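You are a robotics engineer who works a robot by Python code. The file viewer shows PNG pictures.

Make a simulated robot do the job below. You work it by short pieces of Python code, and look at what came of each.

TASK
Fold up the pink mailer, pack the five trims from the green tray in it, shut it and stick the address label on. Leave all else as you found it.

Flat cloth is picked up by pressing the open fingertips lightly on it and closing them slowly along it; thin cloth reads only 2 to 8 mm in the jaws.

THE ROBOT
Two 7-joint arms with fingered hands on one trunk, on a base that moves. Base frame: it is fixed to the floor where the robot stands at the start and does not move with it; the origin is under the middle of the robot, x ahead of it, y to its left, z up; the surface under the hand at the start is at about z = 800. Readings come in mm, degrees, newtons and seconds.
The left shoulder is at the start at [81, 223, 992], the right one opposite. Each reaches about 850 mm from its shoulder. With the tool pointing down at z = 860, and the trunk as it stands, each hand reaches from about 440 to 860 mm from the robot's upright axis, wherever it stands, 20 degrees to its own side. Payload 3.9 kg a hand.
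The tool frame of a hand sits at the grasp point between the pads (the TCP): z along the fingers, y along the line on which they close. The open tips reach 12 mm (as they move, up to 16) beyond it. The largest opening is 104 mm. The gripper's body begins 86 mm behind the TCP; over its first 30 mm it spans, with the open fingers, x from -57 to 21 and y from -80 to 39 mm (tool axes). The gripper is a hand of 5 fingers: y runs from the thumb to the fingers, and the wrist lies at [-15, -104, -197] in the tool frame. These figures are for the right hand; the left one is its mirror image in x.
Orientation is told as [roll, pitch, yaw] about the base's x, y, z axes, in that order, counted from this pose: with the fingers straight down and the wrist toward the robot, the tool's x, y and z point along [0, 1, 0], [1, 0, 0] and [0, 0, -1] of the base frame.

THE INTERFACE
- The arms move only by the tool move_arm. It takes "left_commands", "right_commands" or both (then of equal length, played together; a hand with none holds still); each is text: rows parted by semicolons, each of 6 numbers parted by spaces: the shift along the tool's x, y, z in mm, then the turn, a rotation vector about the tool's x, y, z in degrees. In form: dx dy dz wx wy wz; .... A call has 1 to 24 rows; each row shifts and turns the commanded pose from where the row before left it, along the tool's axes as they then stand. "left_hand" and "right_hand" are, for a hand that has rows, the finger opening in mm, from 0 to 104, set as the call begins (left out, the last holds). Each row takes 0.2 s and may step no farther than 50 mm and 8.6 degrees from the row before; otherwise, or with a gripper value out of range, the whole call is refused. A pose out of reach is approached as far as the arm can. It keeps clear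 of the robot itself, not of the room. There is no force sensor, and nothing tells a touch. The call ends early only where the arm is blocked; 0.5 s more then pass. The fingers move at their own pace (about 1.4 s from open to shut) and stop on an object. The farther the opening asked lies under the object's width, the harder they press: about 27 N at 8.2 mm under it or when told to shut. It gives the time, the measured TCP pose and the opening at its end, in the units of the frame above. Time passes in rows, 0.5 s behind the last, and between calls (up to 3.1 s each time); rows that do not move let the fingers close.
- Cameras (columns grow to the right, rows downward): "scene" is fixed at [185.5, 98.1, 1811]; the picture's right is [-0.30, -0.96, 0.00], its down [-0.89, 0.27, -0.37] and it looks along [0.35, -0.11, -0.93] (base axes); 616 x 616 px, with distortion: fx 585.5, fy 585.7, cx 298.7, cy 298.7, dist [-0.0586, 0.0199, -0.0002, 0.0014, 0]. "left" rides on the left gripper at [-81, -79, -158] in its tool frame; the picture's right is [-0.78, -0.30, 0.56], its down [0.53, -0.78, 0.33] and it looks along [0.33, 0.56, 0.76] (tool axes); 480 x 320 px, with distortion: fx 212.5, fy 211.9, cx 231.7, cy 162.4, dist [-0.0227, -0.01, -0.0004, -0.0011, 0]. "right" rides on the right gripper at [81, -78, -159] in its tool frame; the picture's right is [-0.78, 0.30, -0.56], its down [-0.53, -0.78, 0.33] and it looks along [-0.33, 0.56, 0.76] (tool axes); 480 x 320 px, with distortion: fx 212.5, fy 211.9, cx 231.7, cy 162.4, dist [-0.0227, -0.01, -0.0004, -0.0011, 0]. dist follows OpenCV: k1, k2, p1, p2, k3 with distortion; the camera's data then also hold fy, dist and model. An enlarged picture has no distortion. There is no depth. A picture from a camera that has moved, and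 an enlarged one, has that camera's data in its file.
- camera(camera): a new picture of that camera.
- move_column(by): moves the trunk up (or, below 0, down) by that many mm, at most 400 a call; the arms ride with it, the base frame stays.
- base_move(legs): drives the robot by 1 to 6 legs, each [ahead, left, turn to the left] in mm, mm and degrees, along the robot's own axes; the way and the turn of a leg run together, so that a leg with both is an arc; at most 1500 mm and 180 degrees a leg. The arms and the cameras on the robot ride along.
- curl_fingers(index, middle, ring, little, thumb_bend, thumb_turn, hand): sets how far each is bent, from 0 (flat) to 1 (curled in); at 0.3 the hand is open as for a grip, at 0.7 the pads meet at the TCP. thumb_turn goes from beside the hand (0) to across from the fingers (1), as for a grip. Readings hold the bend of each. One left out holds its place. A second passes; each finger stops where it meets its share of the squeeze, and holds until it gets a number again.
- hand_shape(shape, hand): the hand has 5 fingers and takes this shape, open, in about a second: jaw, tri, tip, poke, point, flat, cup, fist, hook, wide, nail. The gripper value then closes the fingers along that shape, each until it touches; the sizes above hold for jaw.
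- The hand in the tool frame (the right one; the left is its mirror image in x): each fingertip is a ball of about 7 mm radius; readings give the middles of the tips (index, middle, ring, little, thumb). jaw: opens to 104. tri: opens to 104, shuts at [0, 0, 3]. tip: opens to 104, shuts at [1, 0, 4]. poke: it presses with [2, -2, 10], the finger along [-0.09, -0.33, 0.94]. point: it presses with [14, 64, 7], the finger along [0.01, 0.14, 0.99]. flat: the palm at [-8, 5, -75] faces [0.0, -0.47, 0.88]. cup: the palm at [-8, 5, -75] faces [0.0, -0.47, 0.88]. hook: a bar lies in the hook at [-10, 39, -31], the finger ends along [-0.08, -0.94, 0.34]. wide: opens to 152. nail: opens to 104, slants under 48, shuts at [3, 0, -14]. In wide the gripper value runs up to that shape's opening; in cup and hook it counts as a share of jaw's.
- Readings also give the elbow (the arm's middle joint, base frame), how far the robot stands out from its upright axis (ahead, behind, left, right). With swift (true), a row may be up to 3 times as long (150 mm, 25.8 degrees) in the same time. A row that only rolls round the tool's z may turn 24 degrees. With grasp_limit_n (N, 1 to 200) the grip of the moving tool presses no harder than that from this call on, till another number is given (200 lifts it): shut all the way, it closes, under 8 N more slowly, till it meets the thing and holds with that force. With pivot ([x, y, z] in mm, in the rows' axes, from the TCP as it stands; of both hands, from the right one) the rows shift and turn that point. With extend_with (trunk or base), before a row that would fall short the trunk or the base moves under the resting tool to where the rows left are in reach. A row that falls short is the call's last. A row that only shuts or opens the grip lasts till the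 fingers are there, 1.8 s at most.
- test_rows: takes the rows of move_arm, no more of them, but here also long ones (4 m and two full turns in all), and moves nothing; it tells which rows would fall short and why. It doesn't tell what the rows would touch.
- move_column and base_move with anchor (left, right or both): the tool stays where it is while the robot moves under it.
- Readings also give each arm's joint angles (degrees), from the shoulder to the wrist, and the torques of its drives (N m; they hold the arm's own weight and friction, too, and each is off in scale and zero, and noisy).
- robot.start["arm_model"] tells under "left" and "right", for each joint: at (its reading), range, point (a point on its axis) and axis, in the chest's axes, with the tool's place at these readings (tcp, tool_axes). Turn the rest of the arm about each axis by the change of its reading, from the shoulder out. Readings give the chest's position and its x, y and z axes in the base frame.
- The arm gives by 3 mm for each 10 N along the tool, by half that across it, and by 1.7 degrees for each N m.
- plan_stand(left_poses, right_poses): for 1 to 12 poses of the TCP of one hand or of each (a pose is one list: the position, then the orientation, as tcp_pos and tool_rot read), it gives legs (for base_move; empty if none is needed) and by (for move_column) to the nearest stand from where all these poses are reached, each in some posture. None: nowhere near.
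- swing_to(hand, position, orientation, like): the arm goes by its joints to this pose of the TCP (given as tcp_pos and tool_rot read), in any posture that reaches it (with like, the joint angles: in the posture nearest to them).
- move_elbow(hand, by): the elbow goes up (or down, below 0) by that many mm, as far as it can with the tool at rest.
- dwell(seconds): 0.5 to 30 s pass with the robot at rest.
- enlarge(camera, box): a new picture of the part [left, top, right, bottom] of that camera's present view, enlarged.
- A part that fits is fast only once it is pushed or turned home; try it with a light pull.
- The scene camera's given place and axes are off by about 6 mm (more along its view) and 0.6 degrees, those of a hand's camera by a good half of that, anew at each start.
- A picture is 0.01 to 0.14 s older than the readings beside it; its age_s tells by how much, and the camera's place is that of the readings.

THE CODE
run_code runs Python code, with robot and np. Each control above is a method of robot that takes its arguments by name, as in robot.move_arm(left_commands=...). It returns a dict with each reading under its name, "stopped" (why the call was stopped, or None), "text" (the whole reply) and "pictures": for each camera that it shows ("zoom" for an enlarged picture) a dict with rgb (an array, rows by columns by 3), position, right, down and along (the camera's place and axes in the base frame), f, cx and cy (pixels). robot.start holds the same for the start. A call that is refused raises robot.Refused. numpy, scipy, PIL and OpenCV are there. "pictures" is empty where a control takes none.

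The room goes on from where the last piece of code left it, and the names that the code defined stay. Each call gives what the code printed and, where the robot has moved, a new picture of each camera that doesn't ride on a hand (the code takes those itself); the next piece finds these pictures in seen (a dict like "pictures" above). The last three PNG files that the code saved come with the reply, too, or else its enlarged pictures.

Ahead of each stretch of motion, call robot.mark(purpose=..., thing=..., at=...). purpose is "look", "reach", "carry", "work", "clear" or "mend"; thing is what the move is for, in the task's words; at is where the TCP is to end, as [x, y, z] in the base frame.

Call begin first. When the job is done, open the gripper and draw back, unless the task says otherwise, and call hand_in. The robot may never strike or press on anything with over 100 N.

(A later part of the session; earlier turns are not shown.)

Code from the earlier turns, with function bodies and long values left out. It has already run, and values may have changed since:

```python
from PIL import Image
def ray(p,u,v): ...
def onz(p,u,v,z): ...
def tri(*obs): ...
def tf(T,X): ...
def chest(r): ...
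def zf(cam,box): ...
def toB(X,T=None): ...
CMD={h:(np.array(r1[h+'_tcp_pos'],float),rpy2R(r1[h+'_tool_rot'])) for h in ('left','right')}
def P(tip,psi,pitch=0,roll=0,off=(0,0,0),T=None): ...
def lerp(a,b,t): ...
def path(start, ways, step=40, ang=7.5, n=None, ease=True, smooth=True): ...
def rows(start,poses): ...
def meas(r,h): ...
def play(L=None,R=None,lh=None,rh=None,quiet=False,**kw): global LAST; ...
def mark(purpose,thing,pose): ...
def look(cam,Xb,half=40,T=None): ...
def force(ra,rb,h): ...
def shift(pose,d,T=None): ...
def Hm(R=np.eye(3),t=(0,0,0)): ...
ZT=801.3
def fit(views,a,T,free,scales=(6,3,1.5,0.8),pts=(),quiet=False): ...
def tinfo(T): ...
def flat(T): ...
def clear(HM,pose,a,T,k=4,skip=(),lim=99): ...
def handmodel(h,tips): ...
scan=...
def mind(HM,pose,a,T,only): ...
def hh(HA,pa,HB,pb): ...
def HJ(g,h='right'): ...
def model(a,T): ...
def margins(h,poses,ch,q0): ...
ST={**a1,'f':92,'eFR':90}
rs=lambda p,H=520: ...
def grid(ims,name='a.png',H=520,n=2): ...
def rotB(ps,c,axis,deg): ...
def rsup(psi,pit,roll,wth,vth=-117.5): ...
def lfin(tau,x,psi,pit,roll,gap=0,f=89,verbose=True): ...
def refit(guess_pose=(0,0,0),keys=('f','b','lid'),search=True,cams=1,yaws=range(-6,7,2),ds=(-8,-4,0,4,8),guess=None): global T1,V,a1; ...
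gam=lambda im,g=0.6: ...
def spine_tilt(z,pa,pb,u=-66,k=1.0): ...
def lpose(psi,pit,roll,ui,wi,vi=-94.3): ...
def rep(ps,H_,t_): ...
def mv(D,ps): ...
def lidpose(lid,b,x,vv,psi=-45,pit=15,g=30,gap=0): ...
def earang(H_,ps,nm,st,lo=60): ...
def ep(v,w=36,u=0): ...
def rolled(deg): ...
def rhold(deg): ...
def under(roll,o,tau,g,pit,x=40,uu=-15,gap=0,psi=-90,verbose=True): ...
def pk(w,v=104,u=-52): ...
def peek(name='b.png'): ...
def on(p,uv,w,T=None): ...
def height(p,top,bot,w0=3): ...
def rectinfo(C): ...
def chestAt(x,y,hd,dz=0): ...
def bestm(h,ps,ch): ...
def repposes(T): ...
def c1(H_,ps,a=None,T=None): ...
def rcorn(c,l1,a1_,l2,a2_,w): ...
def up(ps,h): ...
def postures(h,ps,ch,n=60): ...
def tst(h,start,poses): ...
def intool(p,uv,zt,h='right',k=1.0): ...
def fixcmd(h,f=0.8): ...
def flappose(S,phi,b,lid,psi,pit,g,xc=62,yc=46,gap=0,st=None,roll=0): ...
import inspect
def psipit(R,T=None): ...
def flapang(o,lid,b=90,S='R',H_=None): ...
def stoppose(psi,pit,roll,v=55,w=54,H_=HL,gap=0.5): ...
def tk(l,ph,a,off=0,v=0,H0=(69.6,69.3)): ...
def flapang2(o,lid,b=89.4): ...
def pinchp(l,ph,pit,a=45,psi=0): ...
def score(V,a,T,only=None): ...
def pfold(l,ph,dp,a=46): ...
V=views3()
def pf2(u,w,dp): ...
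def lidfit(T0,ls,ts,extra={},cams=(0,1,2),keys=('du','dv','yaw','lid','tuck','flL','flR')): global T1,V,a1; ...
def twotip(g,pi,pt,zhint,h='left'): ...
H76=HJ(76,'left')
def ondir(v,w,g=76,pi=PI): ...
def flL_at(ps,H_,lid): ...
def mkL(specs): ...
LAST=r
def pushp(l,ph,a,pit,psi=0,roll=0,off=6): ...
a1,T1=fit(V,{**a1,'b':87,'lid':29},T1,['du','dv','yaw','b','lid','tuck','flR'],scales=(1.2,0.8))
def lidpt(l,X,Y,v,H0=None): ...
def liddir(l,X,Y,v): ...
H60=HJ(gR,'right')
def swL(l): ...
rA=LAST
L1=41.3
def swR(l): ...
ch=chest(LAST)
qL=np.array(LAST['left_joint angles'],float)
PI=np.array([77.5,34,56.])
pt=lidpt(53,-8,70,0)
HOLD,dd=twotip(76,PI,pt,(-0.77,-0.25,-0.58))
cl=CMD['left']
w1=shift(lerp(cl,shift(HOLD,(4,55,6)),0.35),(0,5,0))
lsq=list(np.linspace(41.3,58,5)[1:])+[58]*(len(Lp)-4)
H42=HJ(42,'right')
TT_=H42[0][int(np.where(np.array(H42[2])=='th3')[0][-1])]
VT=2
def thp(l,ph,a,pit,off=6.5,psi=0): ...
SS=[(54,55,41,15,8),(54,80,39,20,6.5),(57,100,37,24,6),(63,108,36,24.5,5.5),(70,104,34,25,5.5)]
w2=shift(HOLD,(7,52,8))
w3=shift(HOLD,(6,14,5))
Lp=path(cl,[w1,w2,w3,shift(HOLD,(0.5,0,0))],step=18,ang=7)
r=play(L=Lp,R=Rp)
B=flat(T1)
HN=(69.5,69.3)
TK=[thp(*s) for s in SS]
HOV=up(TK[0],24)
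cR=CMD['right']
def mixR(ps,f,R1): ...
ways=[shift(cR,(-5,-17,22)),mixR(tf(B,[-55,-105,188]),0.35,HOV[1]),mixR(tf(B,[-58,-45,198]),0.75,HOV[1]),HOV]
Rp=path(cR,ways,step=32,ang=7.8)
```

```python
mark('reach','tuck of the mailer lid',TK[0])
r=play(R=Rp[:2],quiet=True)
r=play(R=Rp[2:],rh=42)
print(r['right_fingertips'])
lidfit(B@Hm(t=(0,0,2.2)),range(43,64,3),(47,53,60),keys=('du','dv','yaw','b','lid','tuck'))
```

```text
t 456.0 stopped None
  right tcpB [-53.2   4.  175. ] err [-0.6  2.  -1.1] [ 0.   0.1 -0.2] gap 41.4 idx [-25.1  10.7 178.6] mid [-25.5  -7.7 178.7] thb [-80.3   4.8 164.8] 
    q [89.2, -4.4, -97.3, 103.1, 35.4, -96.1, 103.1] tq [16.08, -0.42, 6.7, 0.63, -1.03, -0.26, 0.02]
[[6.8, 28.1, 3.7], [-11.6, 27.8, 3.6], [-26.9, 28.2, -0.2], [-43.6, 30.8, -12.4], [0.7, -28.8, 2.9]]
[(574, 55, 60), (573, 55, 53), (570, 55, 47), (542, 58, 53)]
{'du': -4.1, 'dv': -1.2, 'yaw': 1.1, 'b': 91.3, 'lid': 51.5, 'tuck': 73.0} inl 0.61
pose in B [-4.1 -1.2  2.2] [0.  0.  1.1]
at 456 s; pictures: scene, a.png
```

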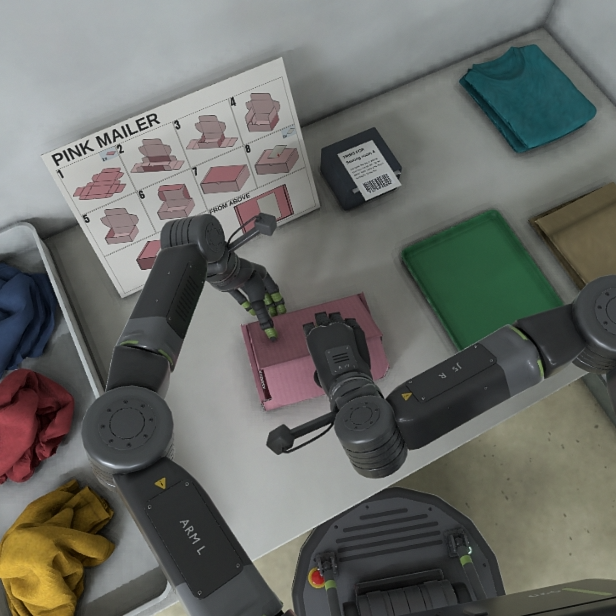

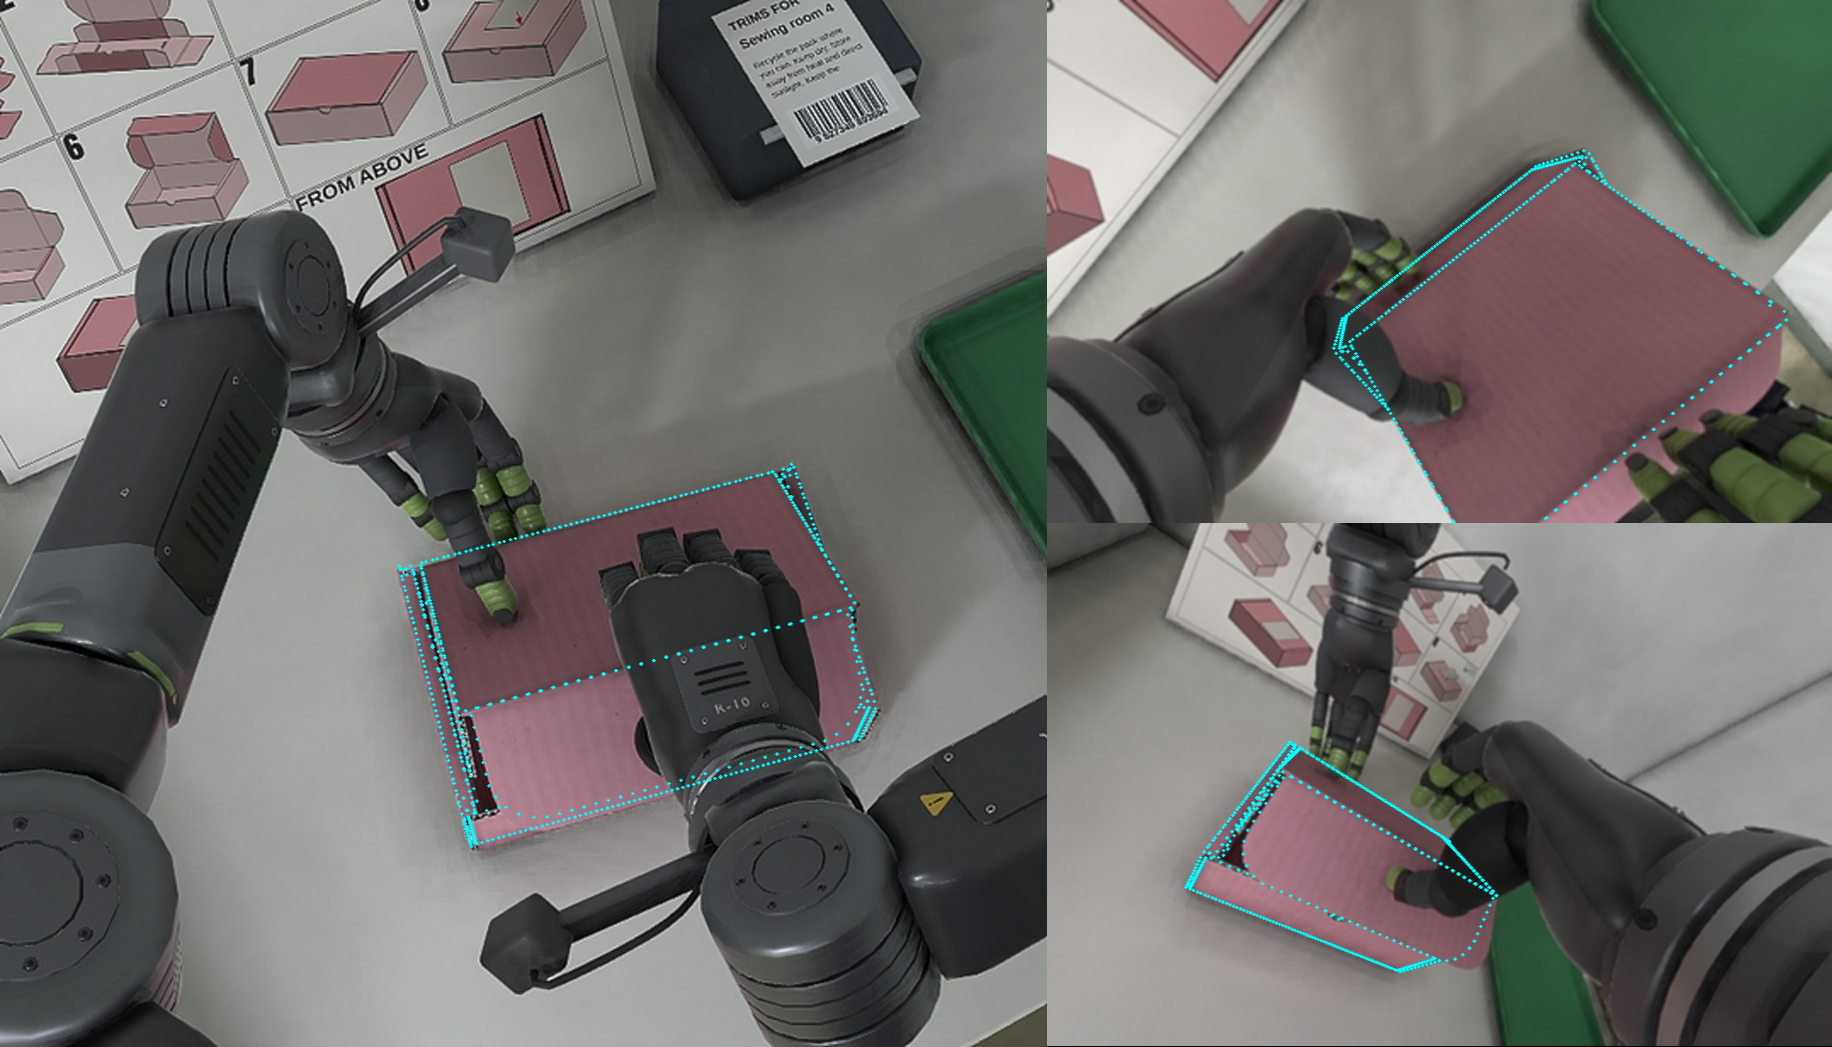

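```python
a1,T1=fit(V,{**a1,'tuck':55},T1,['du','dv','yaw','b','lid'],scales=(1.2,0.8));tinfo(T1);print(scan(V,a1,T1,'tuck',range(45,70,2)))
M=model(a1,flat(T1));X=toB(tf(M['tuck'][0],[41,0,-8])[None],B)[0];print(X,tk(54,55,41,8,2,HN))
TK[0]=P([X[0],VT,X[2]],0,15,0,off=TT_);TK[1]=shift(TK[1],(-2,0,0))
pp=path(CMD['right'],TK[:3],step=11,ang=5);print(len(pp))
mark('work','tuck of the mailer lid',TK[-1])
rA=LAST
r=play(R=pp)
print(force(rA,r,'right'),force(rA,r,'left'))
lidfit(B@Hm(t=(-1,-1,2.2)),range(50,66,3),range(82,118,6),keys=('du','dv','yaw','b','lid','tuck'))
```

```text
{'du': 0.2, 'dv': 0.0, 'yaw': 0.2, 'b': 92.0, 'lid': 50.3} inl 0.65
pose in B [-3.9 -1.2  2.2] [0.  0.  1.3]
[(618, 55), (617, 49), (615, 51)]
[-84.4  -3.  146.6] [-80.   2. 142.]
7
t 457.9 stopped None
  right tcpB [-40.2   2.5 124.1] err [-3.1  0.5 -0.4] [0.1 0.1 0. ] gap 43.3 idx [-13.    9.3 132.1] mid [-13.3  -9.1 132.1] thb [-67.4   2.2 108.2] 
    q [75.2, -3.7, -99.3, 100.9, 12.4, -97.7, 99.9] tq [15.19, -1.14, 6.01, 0.99, -1.43, -0.13, 0.09]
[-0.1 -1.  -0.5] [ 1.1 -0.  -1.6]
[(816, 59, 94), (801, 59, 88), (799, 59, 100), (789, 59, 112)]
{'du': 2.1, 'dv': -0.8, 'yaw': 2.3, 'b': 91.6, 'lid': 56.6, 'tuck': 94.9} inl 0.62
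pose in B [ 1.1 -1.8  2.2] [0.  0.  2.3]
at 458 s; pictures: scene, a.png
```

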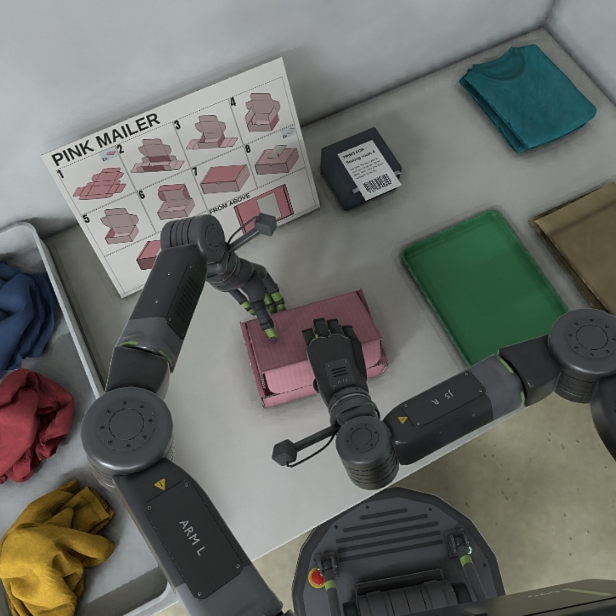

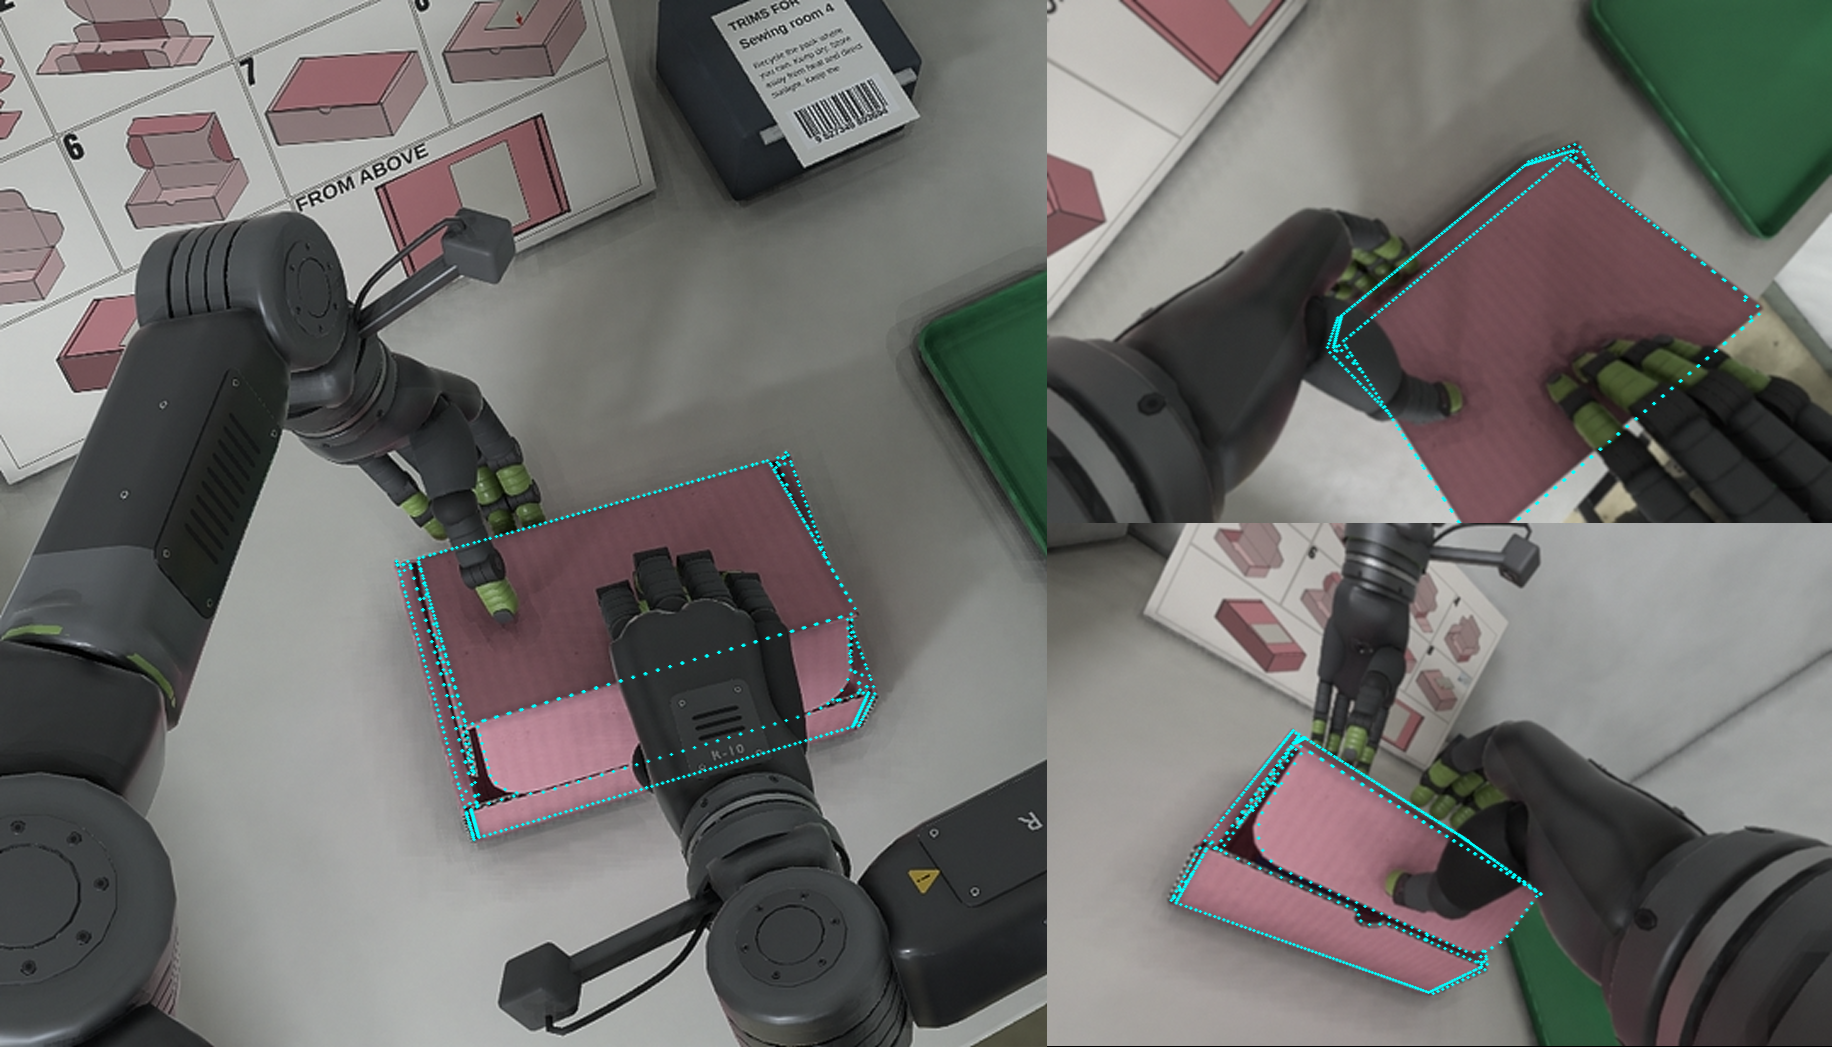

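```python
B=flat(T1);ST.update(b=91,lid=57.2,tuck=95);HN=(67.5,69.3)
cT=toB((CMD['right'][0]+CMD['right'][1]@TT_)[None],B)[0];VT=cT[1];print(cT,tk(58.2,95,36,3,VT,HN),psipit(CMD['right'][1]))
ps0=psipit(CMD['right'][1])[0]
EN=[thp(58.5,108,35,19,2,ps0),thp(62,108,34,20.5,2,ps0)]
r=play(R=path(CMD['right'],EN,n=3))
print(force(rA,r,'right'),force(rA,r,'left'))
lidfit(B@Hm(t=(0,0,2.2)),range(54,70,3),range(94,120,4),keys=('du','dv','yaw','b','lid','tuck'))
M=model(a1,T1);print(toB(np.array([tf(M['tuck'][0],[62,v,0]) for v in(-70,70)]+[tf(M['f'][0],[67.7,v,0]) for v in(70,-70)]),T1))
zs=[look('right',[-65,60,75],40),look('scene',[-65,75,75],40),look('scene',[-65,-85,75],40)]
grid([z['rgb'] for z in zs],'g3.png',440,3)
```

```text
[-63.4   6.4 110.3] [-65.    6.4 108.9] (np.float64(-2.3), 24.0, 0.0)
t 459.2 stopped None
  right tcpB [-34.1   4.6 112.4] err [-2.  -0.7  0.9] [ 0.2 -0.  -0. ] gap 43.0 idx [ -6.2  10.3 118.8] mid [ -6.2  -7.9 118.9] thb [-60.1   7.5  99.4] 
    q [69.8, -2.7, -94.2, 98.5, 10.6, -95.9, 93.7] tq [15.26, -0.78, 5.89, 1.11, -1.23, -0.24, 0.01]
[ 0.6 -0.2 -0.4] [ 3.1  0.4 -0.8]
[(978, 60, 110), (972, 60, 102), (970, 60, 106), (962, 60, 98)]
{'du': -0.8, 'dv': 0.6, 'yaw': -0.3, 'b': 90.0, 'lid': 62.1, 'tuck': 109.0} inl 0.63
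pose in B [-0.8  0.6  2.2] [ 0.   0.  -0.3]
[[-58.7 -70.   70.5]
 [-58.7  70.   70.5]
 [-68.4 -70.   68.7]
 [-68.4  70.   68.7]]
at 459 s; pictures: scene, a.png, g3.png
```

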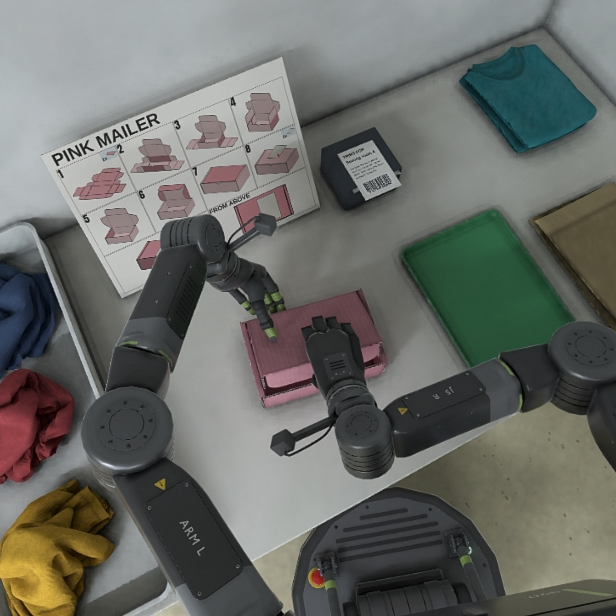

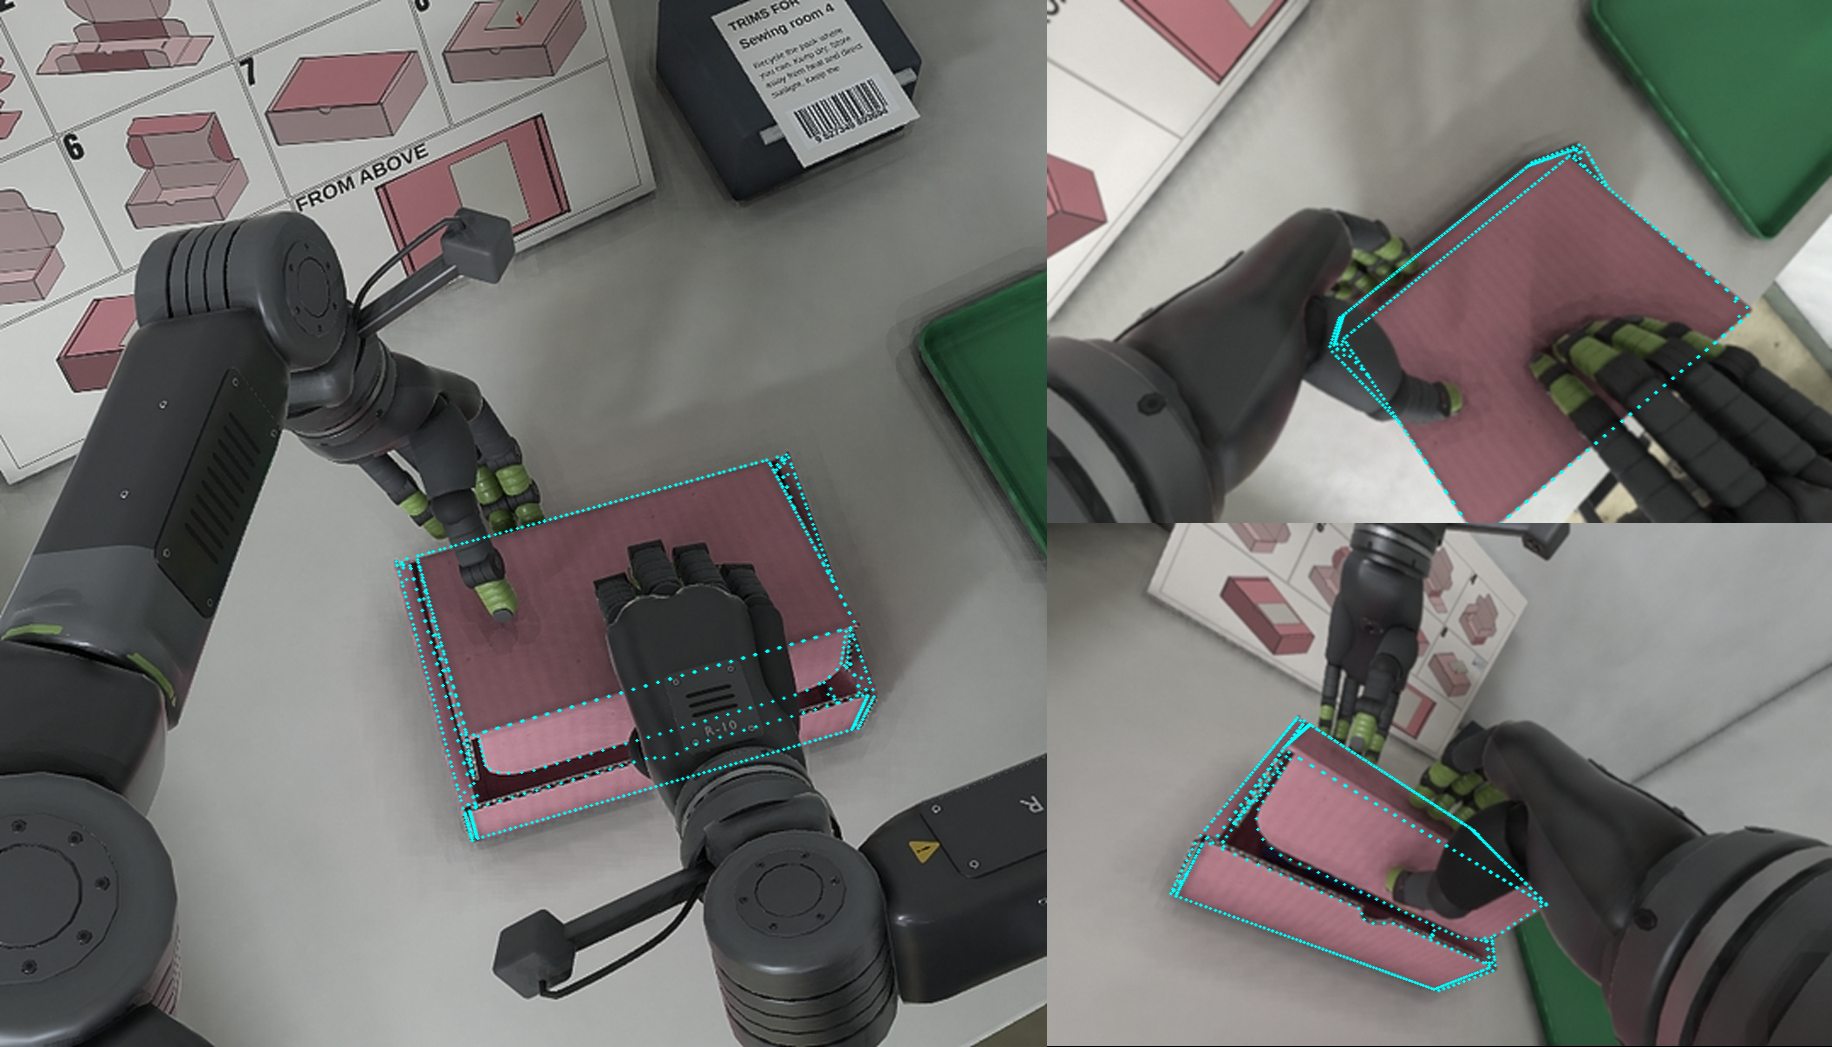

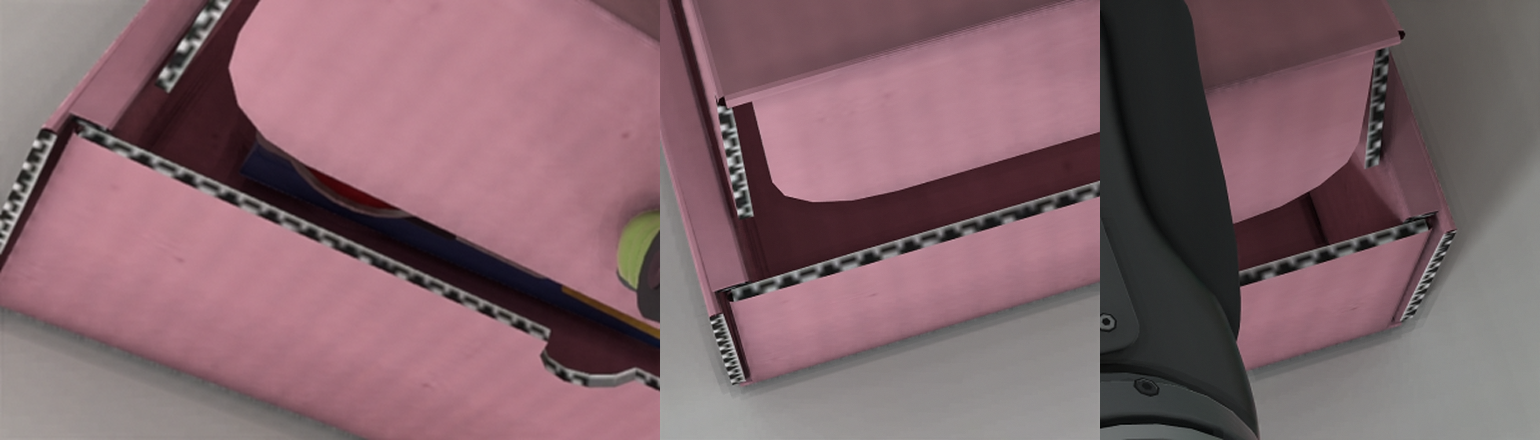

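```python
HN=(68.2,69.3)
EN=[thp(66.5,106,33.5,23,2.3,ps0),thp(71,102,33,25.5,2.8,ps0)]
mark('work','lid of the mailer',P((-48,5,66),0,22))
r=play(R=path(CMD['right'],EN,n=3))
print(force(rA,r,'right'),force(rA,r,'left'))
lidfit(B@Hm(t=(-0.8,0.6,2.2)),range(63,78,3),range(92,116,4),keys=('du','dv','yaw','b','lid','tuck'))
Hn=handmodel('right',LAST['right_fingertips']);print(clear(Hn,meas(LAST,'right'),a1,flat(T1),6))
```

```text
t 460.3 stopped None
  right tcpB [-40.2   6.9  96.6] err [-0.3  1.5  1.4] [-0.  -0.3  0.2] gap 43.0 idx [-12.5  11.6 106.4] mid [-11.9  -5.5 106. ] thb [-66.3   7.6  81.1] 
    q [63.7, -2.6, -95.5, 98.8, -0.9, -96.9, 92.9] tq [13.27, -3.09, 5.36, 1.72, -0.74, 0.07, 0.05]
[ 3.7 -1.8  0.4] [ 2.8 -0.  -2.1]
[(989, 69, 104), (983, 69, 108), (975, 69, 112), (972, 69, 100)]
{'du': -1.0, 'dv': 0.8, 'yaw': -0.0, 'b': 89.5, 'lid': 71.9, 'tuck': 102.3} inl 0.6
pose in B [-1.8  1.4  2.2] [ 0.  0. -0.]
[(-3.9, 'th3', 'tuck', 'out', (31, 6)), (2.1, 'mid3', 'lid', 'out', (87, -6)), (2.3, 'idx3', 'lid', 'out', (87, 10)), (3.7, 'ring3', 'lid', 'out', (91, -22)), (5.6, 'th3', 'f', 'in', (80, -6)), (14.1, 'lit3', 'lid', 'out', (99, -38))]
at 460 s; pictures: scene, a.png
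```

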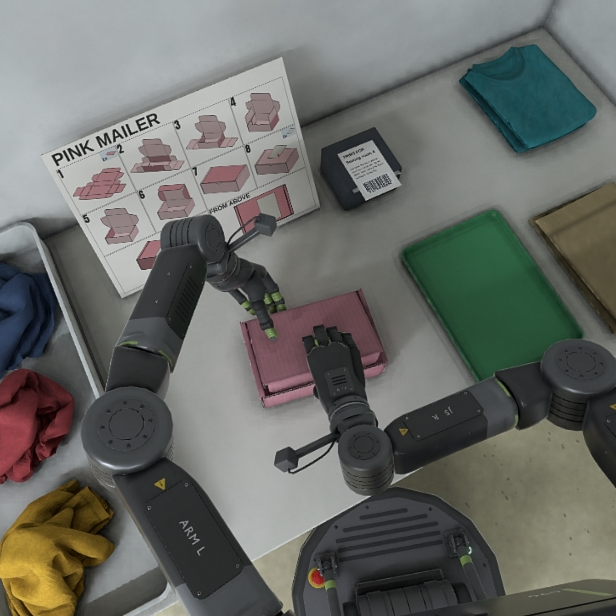

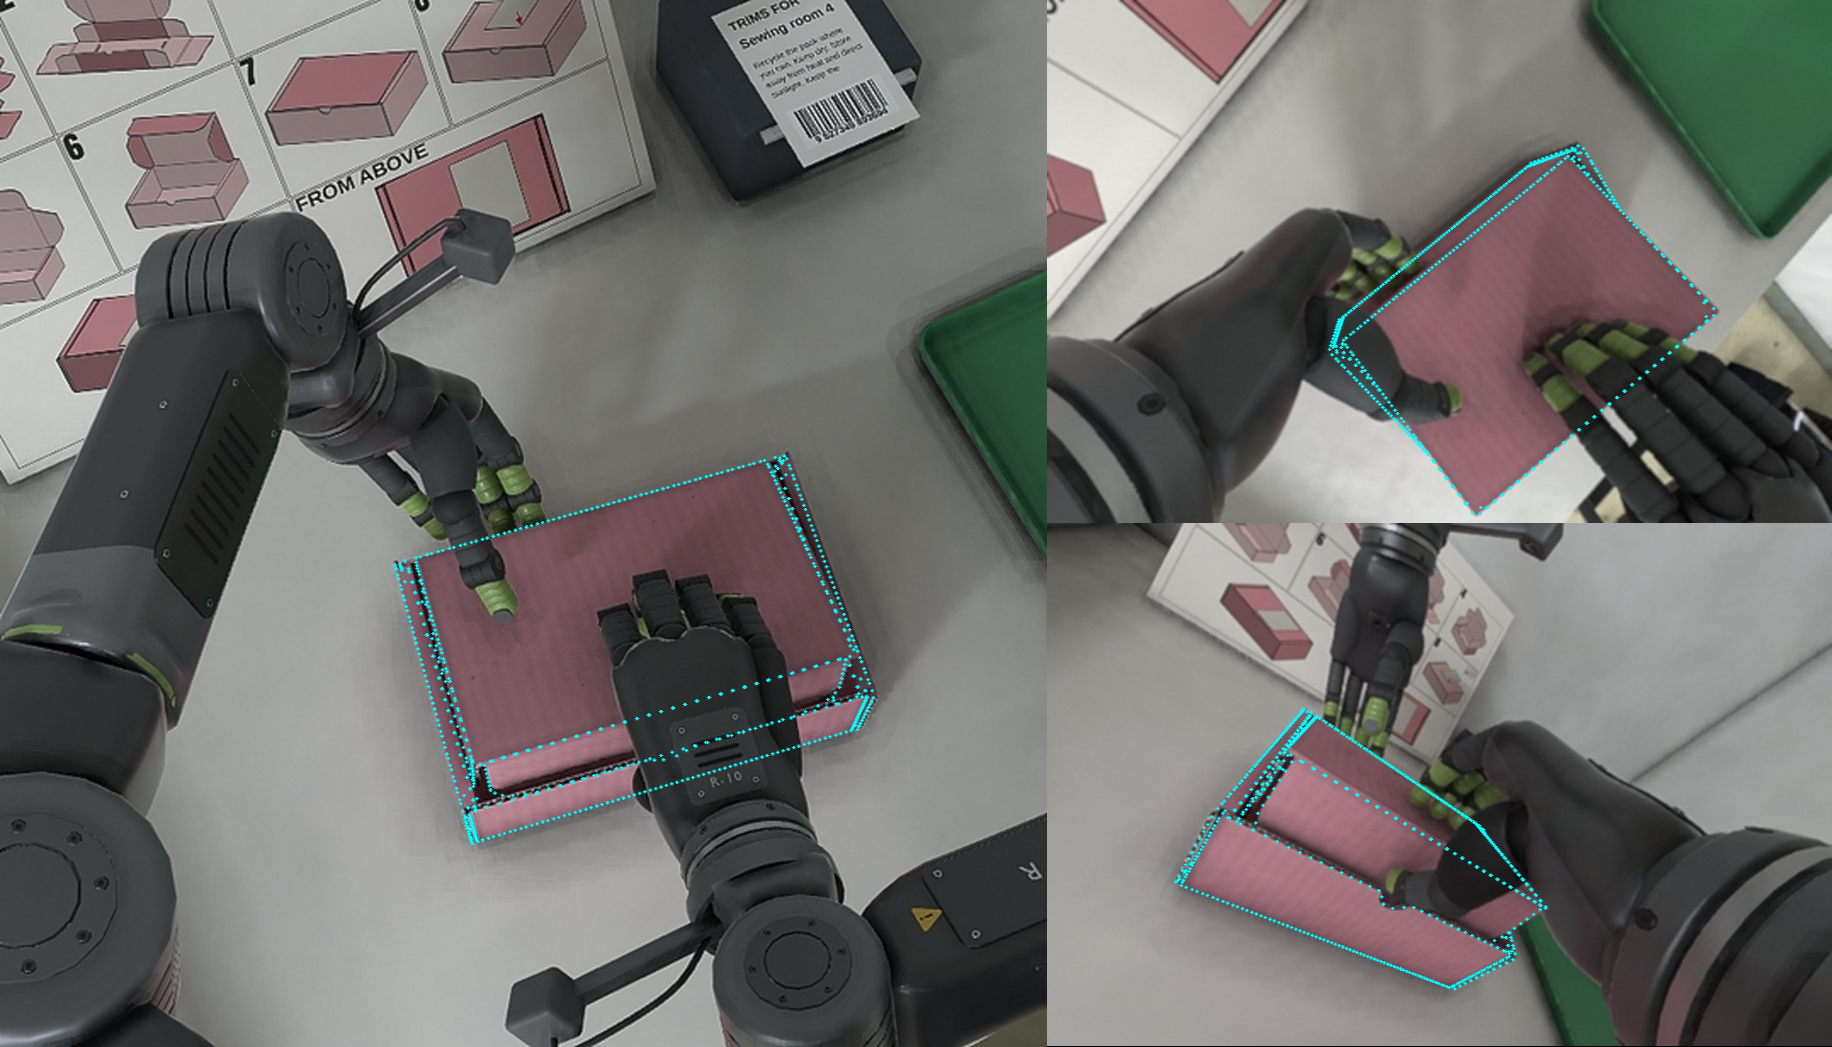

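```python
B=flat(T1);HN=(69.5,69.3);ST.update(b=89.5,lid=72,tuck=100)
cR=CMD['right'];F72=np.array([-2.5,43,4.]);F42=np.array([-2.5,28.3,4.])
f0=toB((cR[0]+cR[1]@F42)[None],B)[0];print(f0,lidpt(71.4,-7.4,88,f0[1]))
s1=(cR[0]-cR[1][:,1]*8,cR[1]);s2=up((cR[0]-cR[1][:,1]*14.7,cR[1]),-1)
def lp(l,pit,r_=90,dw=0): return P(lidpt(l,-7.4,r_,f0[1])+np.array([0,0,dw]),ps0,pit,0,off=F72)
PR=[lp(76,25,88.5,-1),lp(81,24,89,-1.5),lp(86,23,89.5,-2),lp(89,22,90,-2.5),lp(91,22,90,-2.5)]
rA=LAST
r=play(R=[s1,s2]+PR,rh=72)
print(force(rA,r,'right'),force(rA,r,'left'))
lidfit(B@Hm(t=(0,0,2.2)),range(80,95,2),(86,90,94),keys=('du','dv','yaw','b','lid'))
zs=[look('right',[-65,50,65],45),look('scene',[-55,80,70],45),look('scene',[-55,-85,70],45)]
grid([z['rgb'] for z in zs],'g3.png',440,3)
```

```text
[-10.9   0.3 103.8] [-11.5   0.3 104.4]
t 462.3 stopped None
  right tcpB [-62.1   4.4  61.8] err [-0.2 -0.1  1.6] [-0.1 -0.5 -0.1] gap 73.1 idx [-21.7   7.6  73.6] mid [-20.   -9.   73.9] thb [-101.2    6.3   42.9] 
    q [54.3, -2.1, -92.2, 98.8, -6.8, -96.7, 88.3] tq [11.76, -3.57, 4.67, 3.67, -0.25, 0.04, -0.02]
[ 5.8  0.6 -1.7] [-3.9 -0.3  0.6]
[(770, 92, 94), (769, 92, 90), (768, 92, 86), (762, 90, 86)]
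{'du': -3.5, 'dv': -0.6, 'yaw': 1.2, 'b': 90.1, 'lid': 93.1} inl 0.54
pose in B [-3.5 -0.6  2.2] [0.  0.  1.2]
at 462 s; pictures: scene, a.png, g3.png
```

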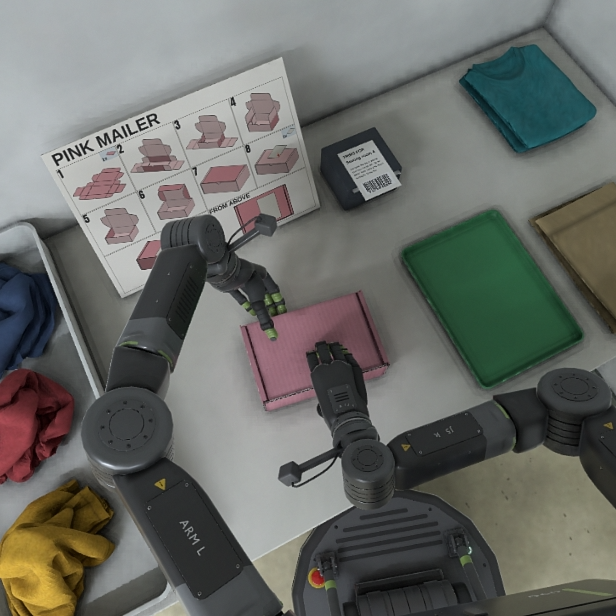

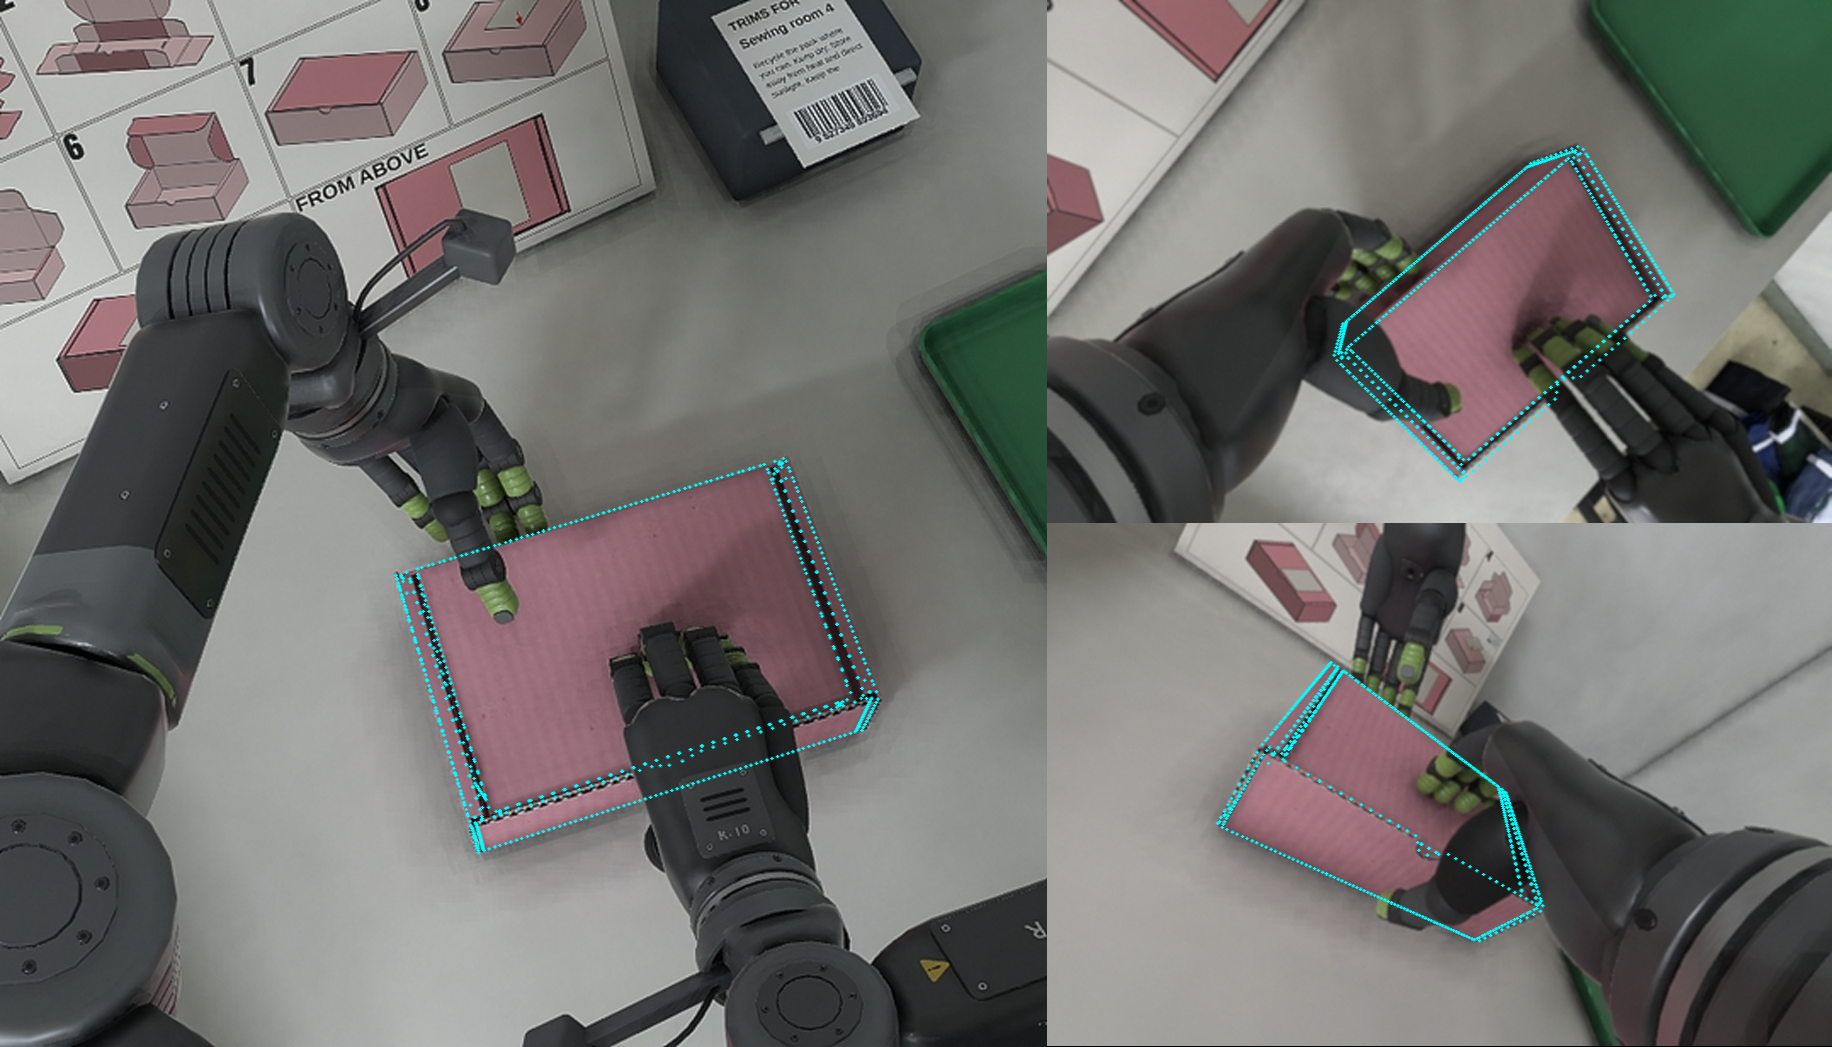

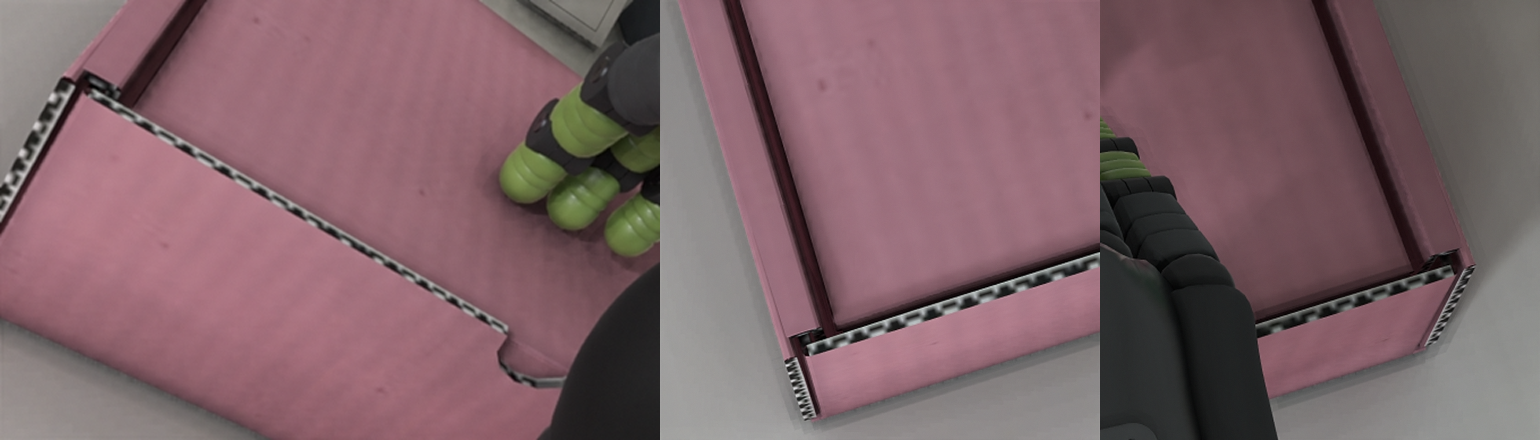

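```python
B=flat(T1);ST.update(b=90,lid=92.5,tuck=88,flL=88,flR=88)
ZL=zf('scene',[312,118,412,218]);ZC=zf('scene',[215,125,325,245])
Image.fromarray(np.hstack([rs(ZL['rgb'],900),rs(ZC['rgb'],900)])).save('g4.png');print(ZL['rgb'].shape,B[:3,3],np.degrees(np.arctan2(B[1,0],B[0,0])))
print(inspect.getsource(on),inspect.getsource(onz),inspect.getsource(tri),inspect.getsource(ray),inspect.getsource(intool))
```

```text
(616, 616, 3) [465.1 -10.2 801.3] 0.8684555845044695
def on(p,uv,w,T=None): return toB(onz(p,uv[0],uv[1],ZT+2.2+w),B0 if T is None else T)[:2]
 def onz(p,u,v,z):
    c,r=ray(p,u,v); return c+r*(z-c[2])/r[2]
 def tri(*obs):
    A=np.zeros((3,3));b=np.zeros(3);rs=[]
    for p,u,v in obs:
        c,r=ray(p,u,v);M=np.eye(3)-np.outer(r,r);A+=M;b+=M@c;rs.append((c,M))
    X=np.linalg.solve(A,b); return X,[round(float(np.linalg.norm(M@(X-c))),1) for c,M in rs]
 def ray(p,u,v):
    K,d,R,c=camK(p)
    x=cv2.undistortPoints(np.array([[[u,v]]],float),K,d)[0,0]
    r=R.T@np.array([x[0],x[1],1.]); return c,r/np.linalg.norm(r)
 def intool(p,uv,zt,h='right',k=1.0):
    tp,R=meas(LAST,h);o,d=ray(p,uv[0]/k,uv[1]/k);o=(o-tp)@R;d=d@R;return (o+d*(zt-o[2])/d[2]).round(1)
at 462 s; pictures: g4.png
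```

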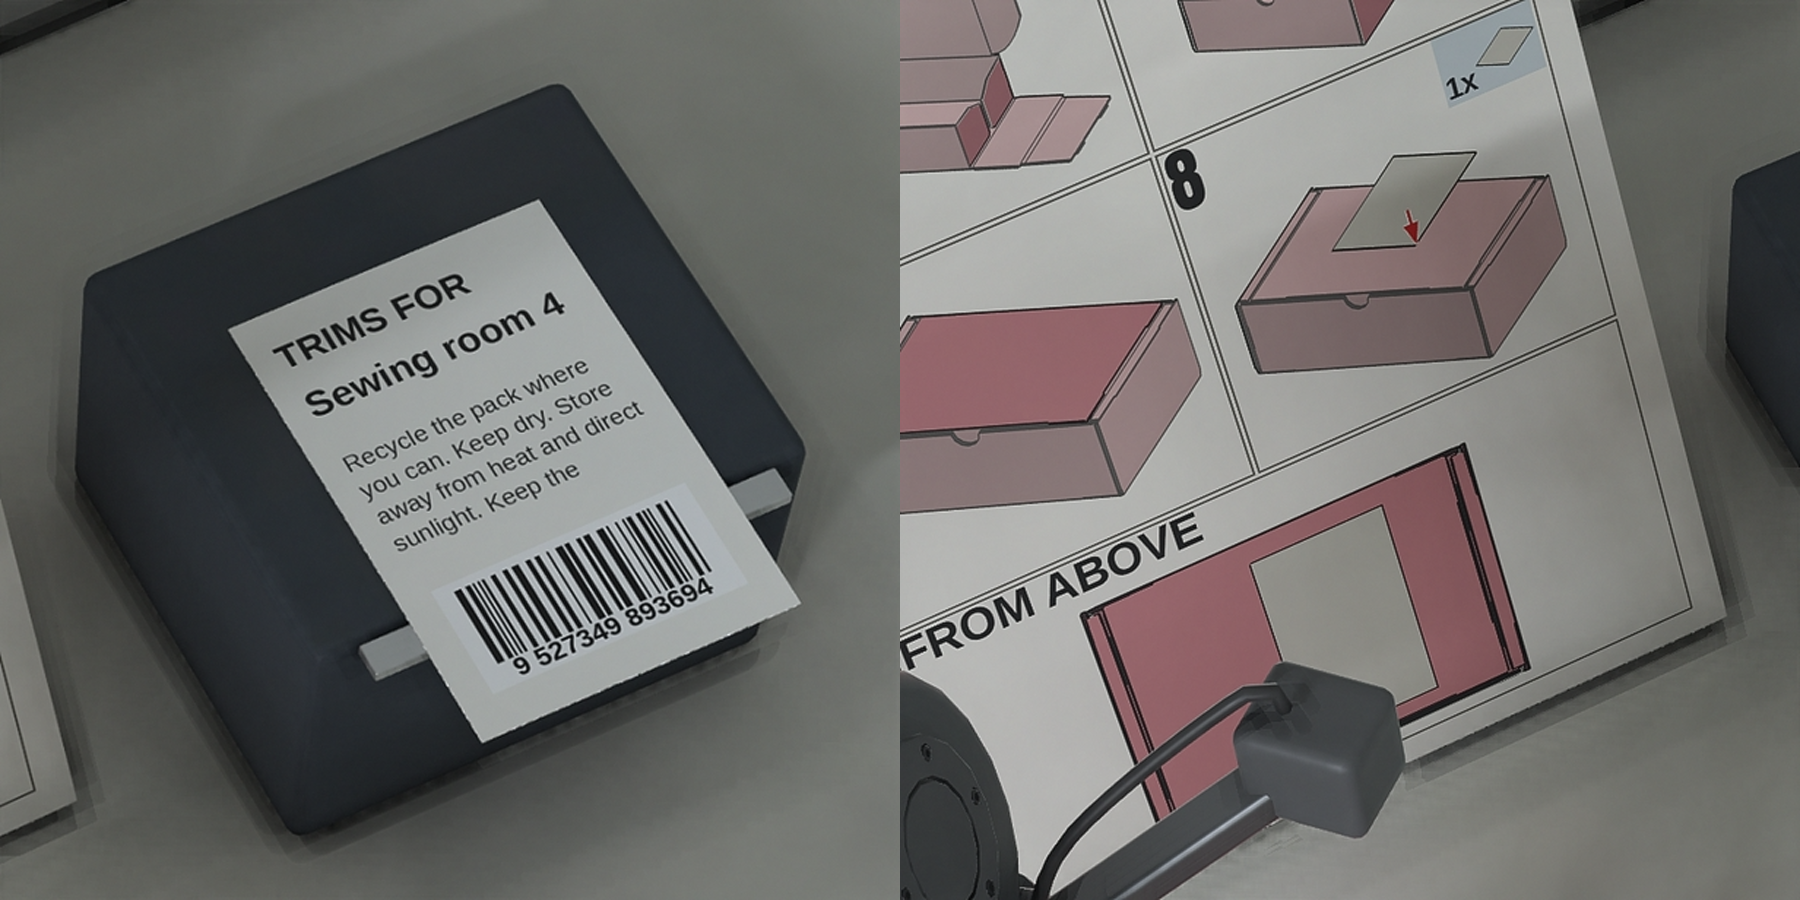

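```python
k=900/616;ZZ=ZT+2.2
def g0(px,h=0): return onz(ZL,px[0]/k,px[1]/k,ZZ+h)
for nm,bot,top in (('BL',(77,470),(86,280)),('FL',(293,836),(312,657)),('FR',(757,636),(806,445))):
    b0=g0(bot);hs=np.arange(20,120,0.5);e=[np.linalg.norm(g0(top,h)[:2]-b0[:2]) for h in hs];print(nm,b0.round(1),hs[int(np.argmin(e))],round(min(e),1))
LC=[(229,329),(540,199),(801,603),(482,743)]
for h in (60,70,80):
    X=np.array([g0(p,h) for p in LC]);print(h,X[:,:2].round(1).tolist(),[round(np.linalg.norm(X[i]-X[(i+1)%4]),1) for i in range(4)],np.array([g0(p,h) for p in((359,647),(376,675),(775,467),(792,496))])[:,:2].round(1).tolist())
print(LAST['left_tcp_pos'],LAST['right_tcp_pos'],chest(LAST)[0])
```

```text
BL [ 835.7 -143.7  803.5] 70.5 0.3
FL [ 730.1 -160.2  803.5] 72.5 1.0
FR [ 748.5 -276.5  803.5] 73.5 0.7
60 [[821.8, -172.1], [834.2, -248.2], [719.9, -266.1], [707.3, -189.9]] [np.float64(77.1), np.float64(115.7), np.float64(77.2), np.float64(115.9)] [[737.1, -172.9], [729.5, -174.1], [753.6, -272.9], [745.6, -273.8]]
70 [[815.1, -169.2], [827.4, -244.5], [714.3, -262.2], [701.8, -186.9]] [np.float64(76.3), np.float64(114.5), np.float64(76.4), np.float64(114.7)] [[731.3, -170.1], [723.8, -171.2], [747.6, -269.0], [739.7, -269.8]]
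80 [[808.4, -166.4], [820.5, -240.9], [708.6, -258.4], [696.3, -183.9]] [np.float64(75.5), np.float64(113.3), np.float64(75.5), np.float64(113.4)] [[725.5, -167.2], [718.1, -168.4], [741.6, -265.1], [733.8, -265.9]]
[519.7, 39.4, 886.8] [406.5, -4.9, 863.1] [ -41.4  -84.4 1193.2]
at 462 s; pictures: none, as the robot has not moved
```

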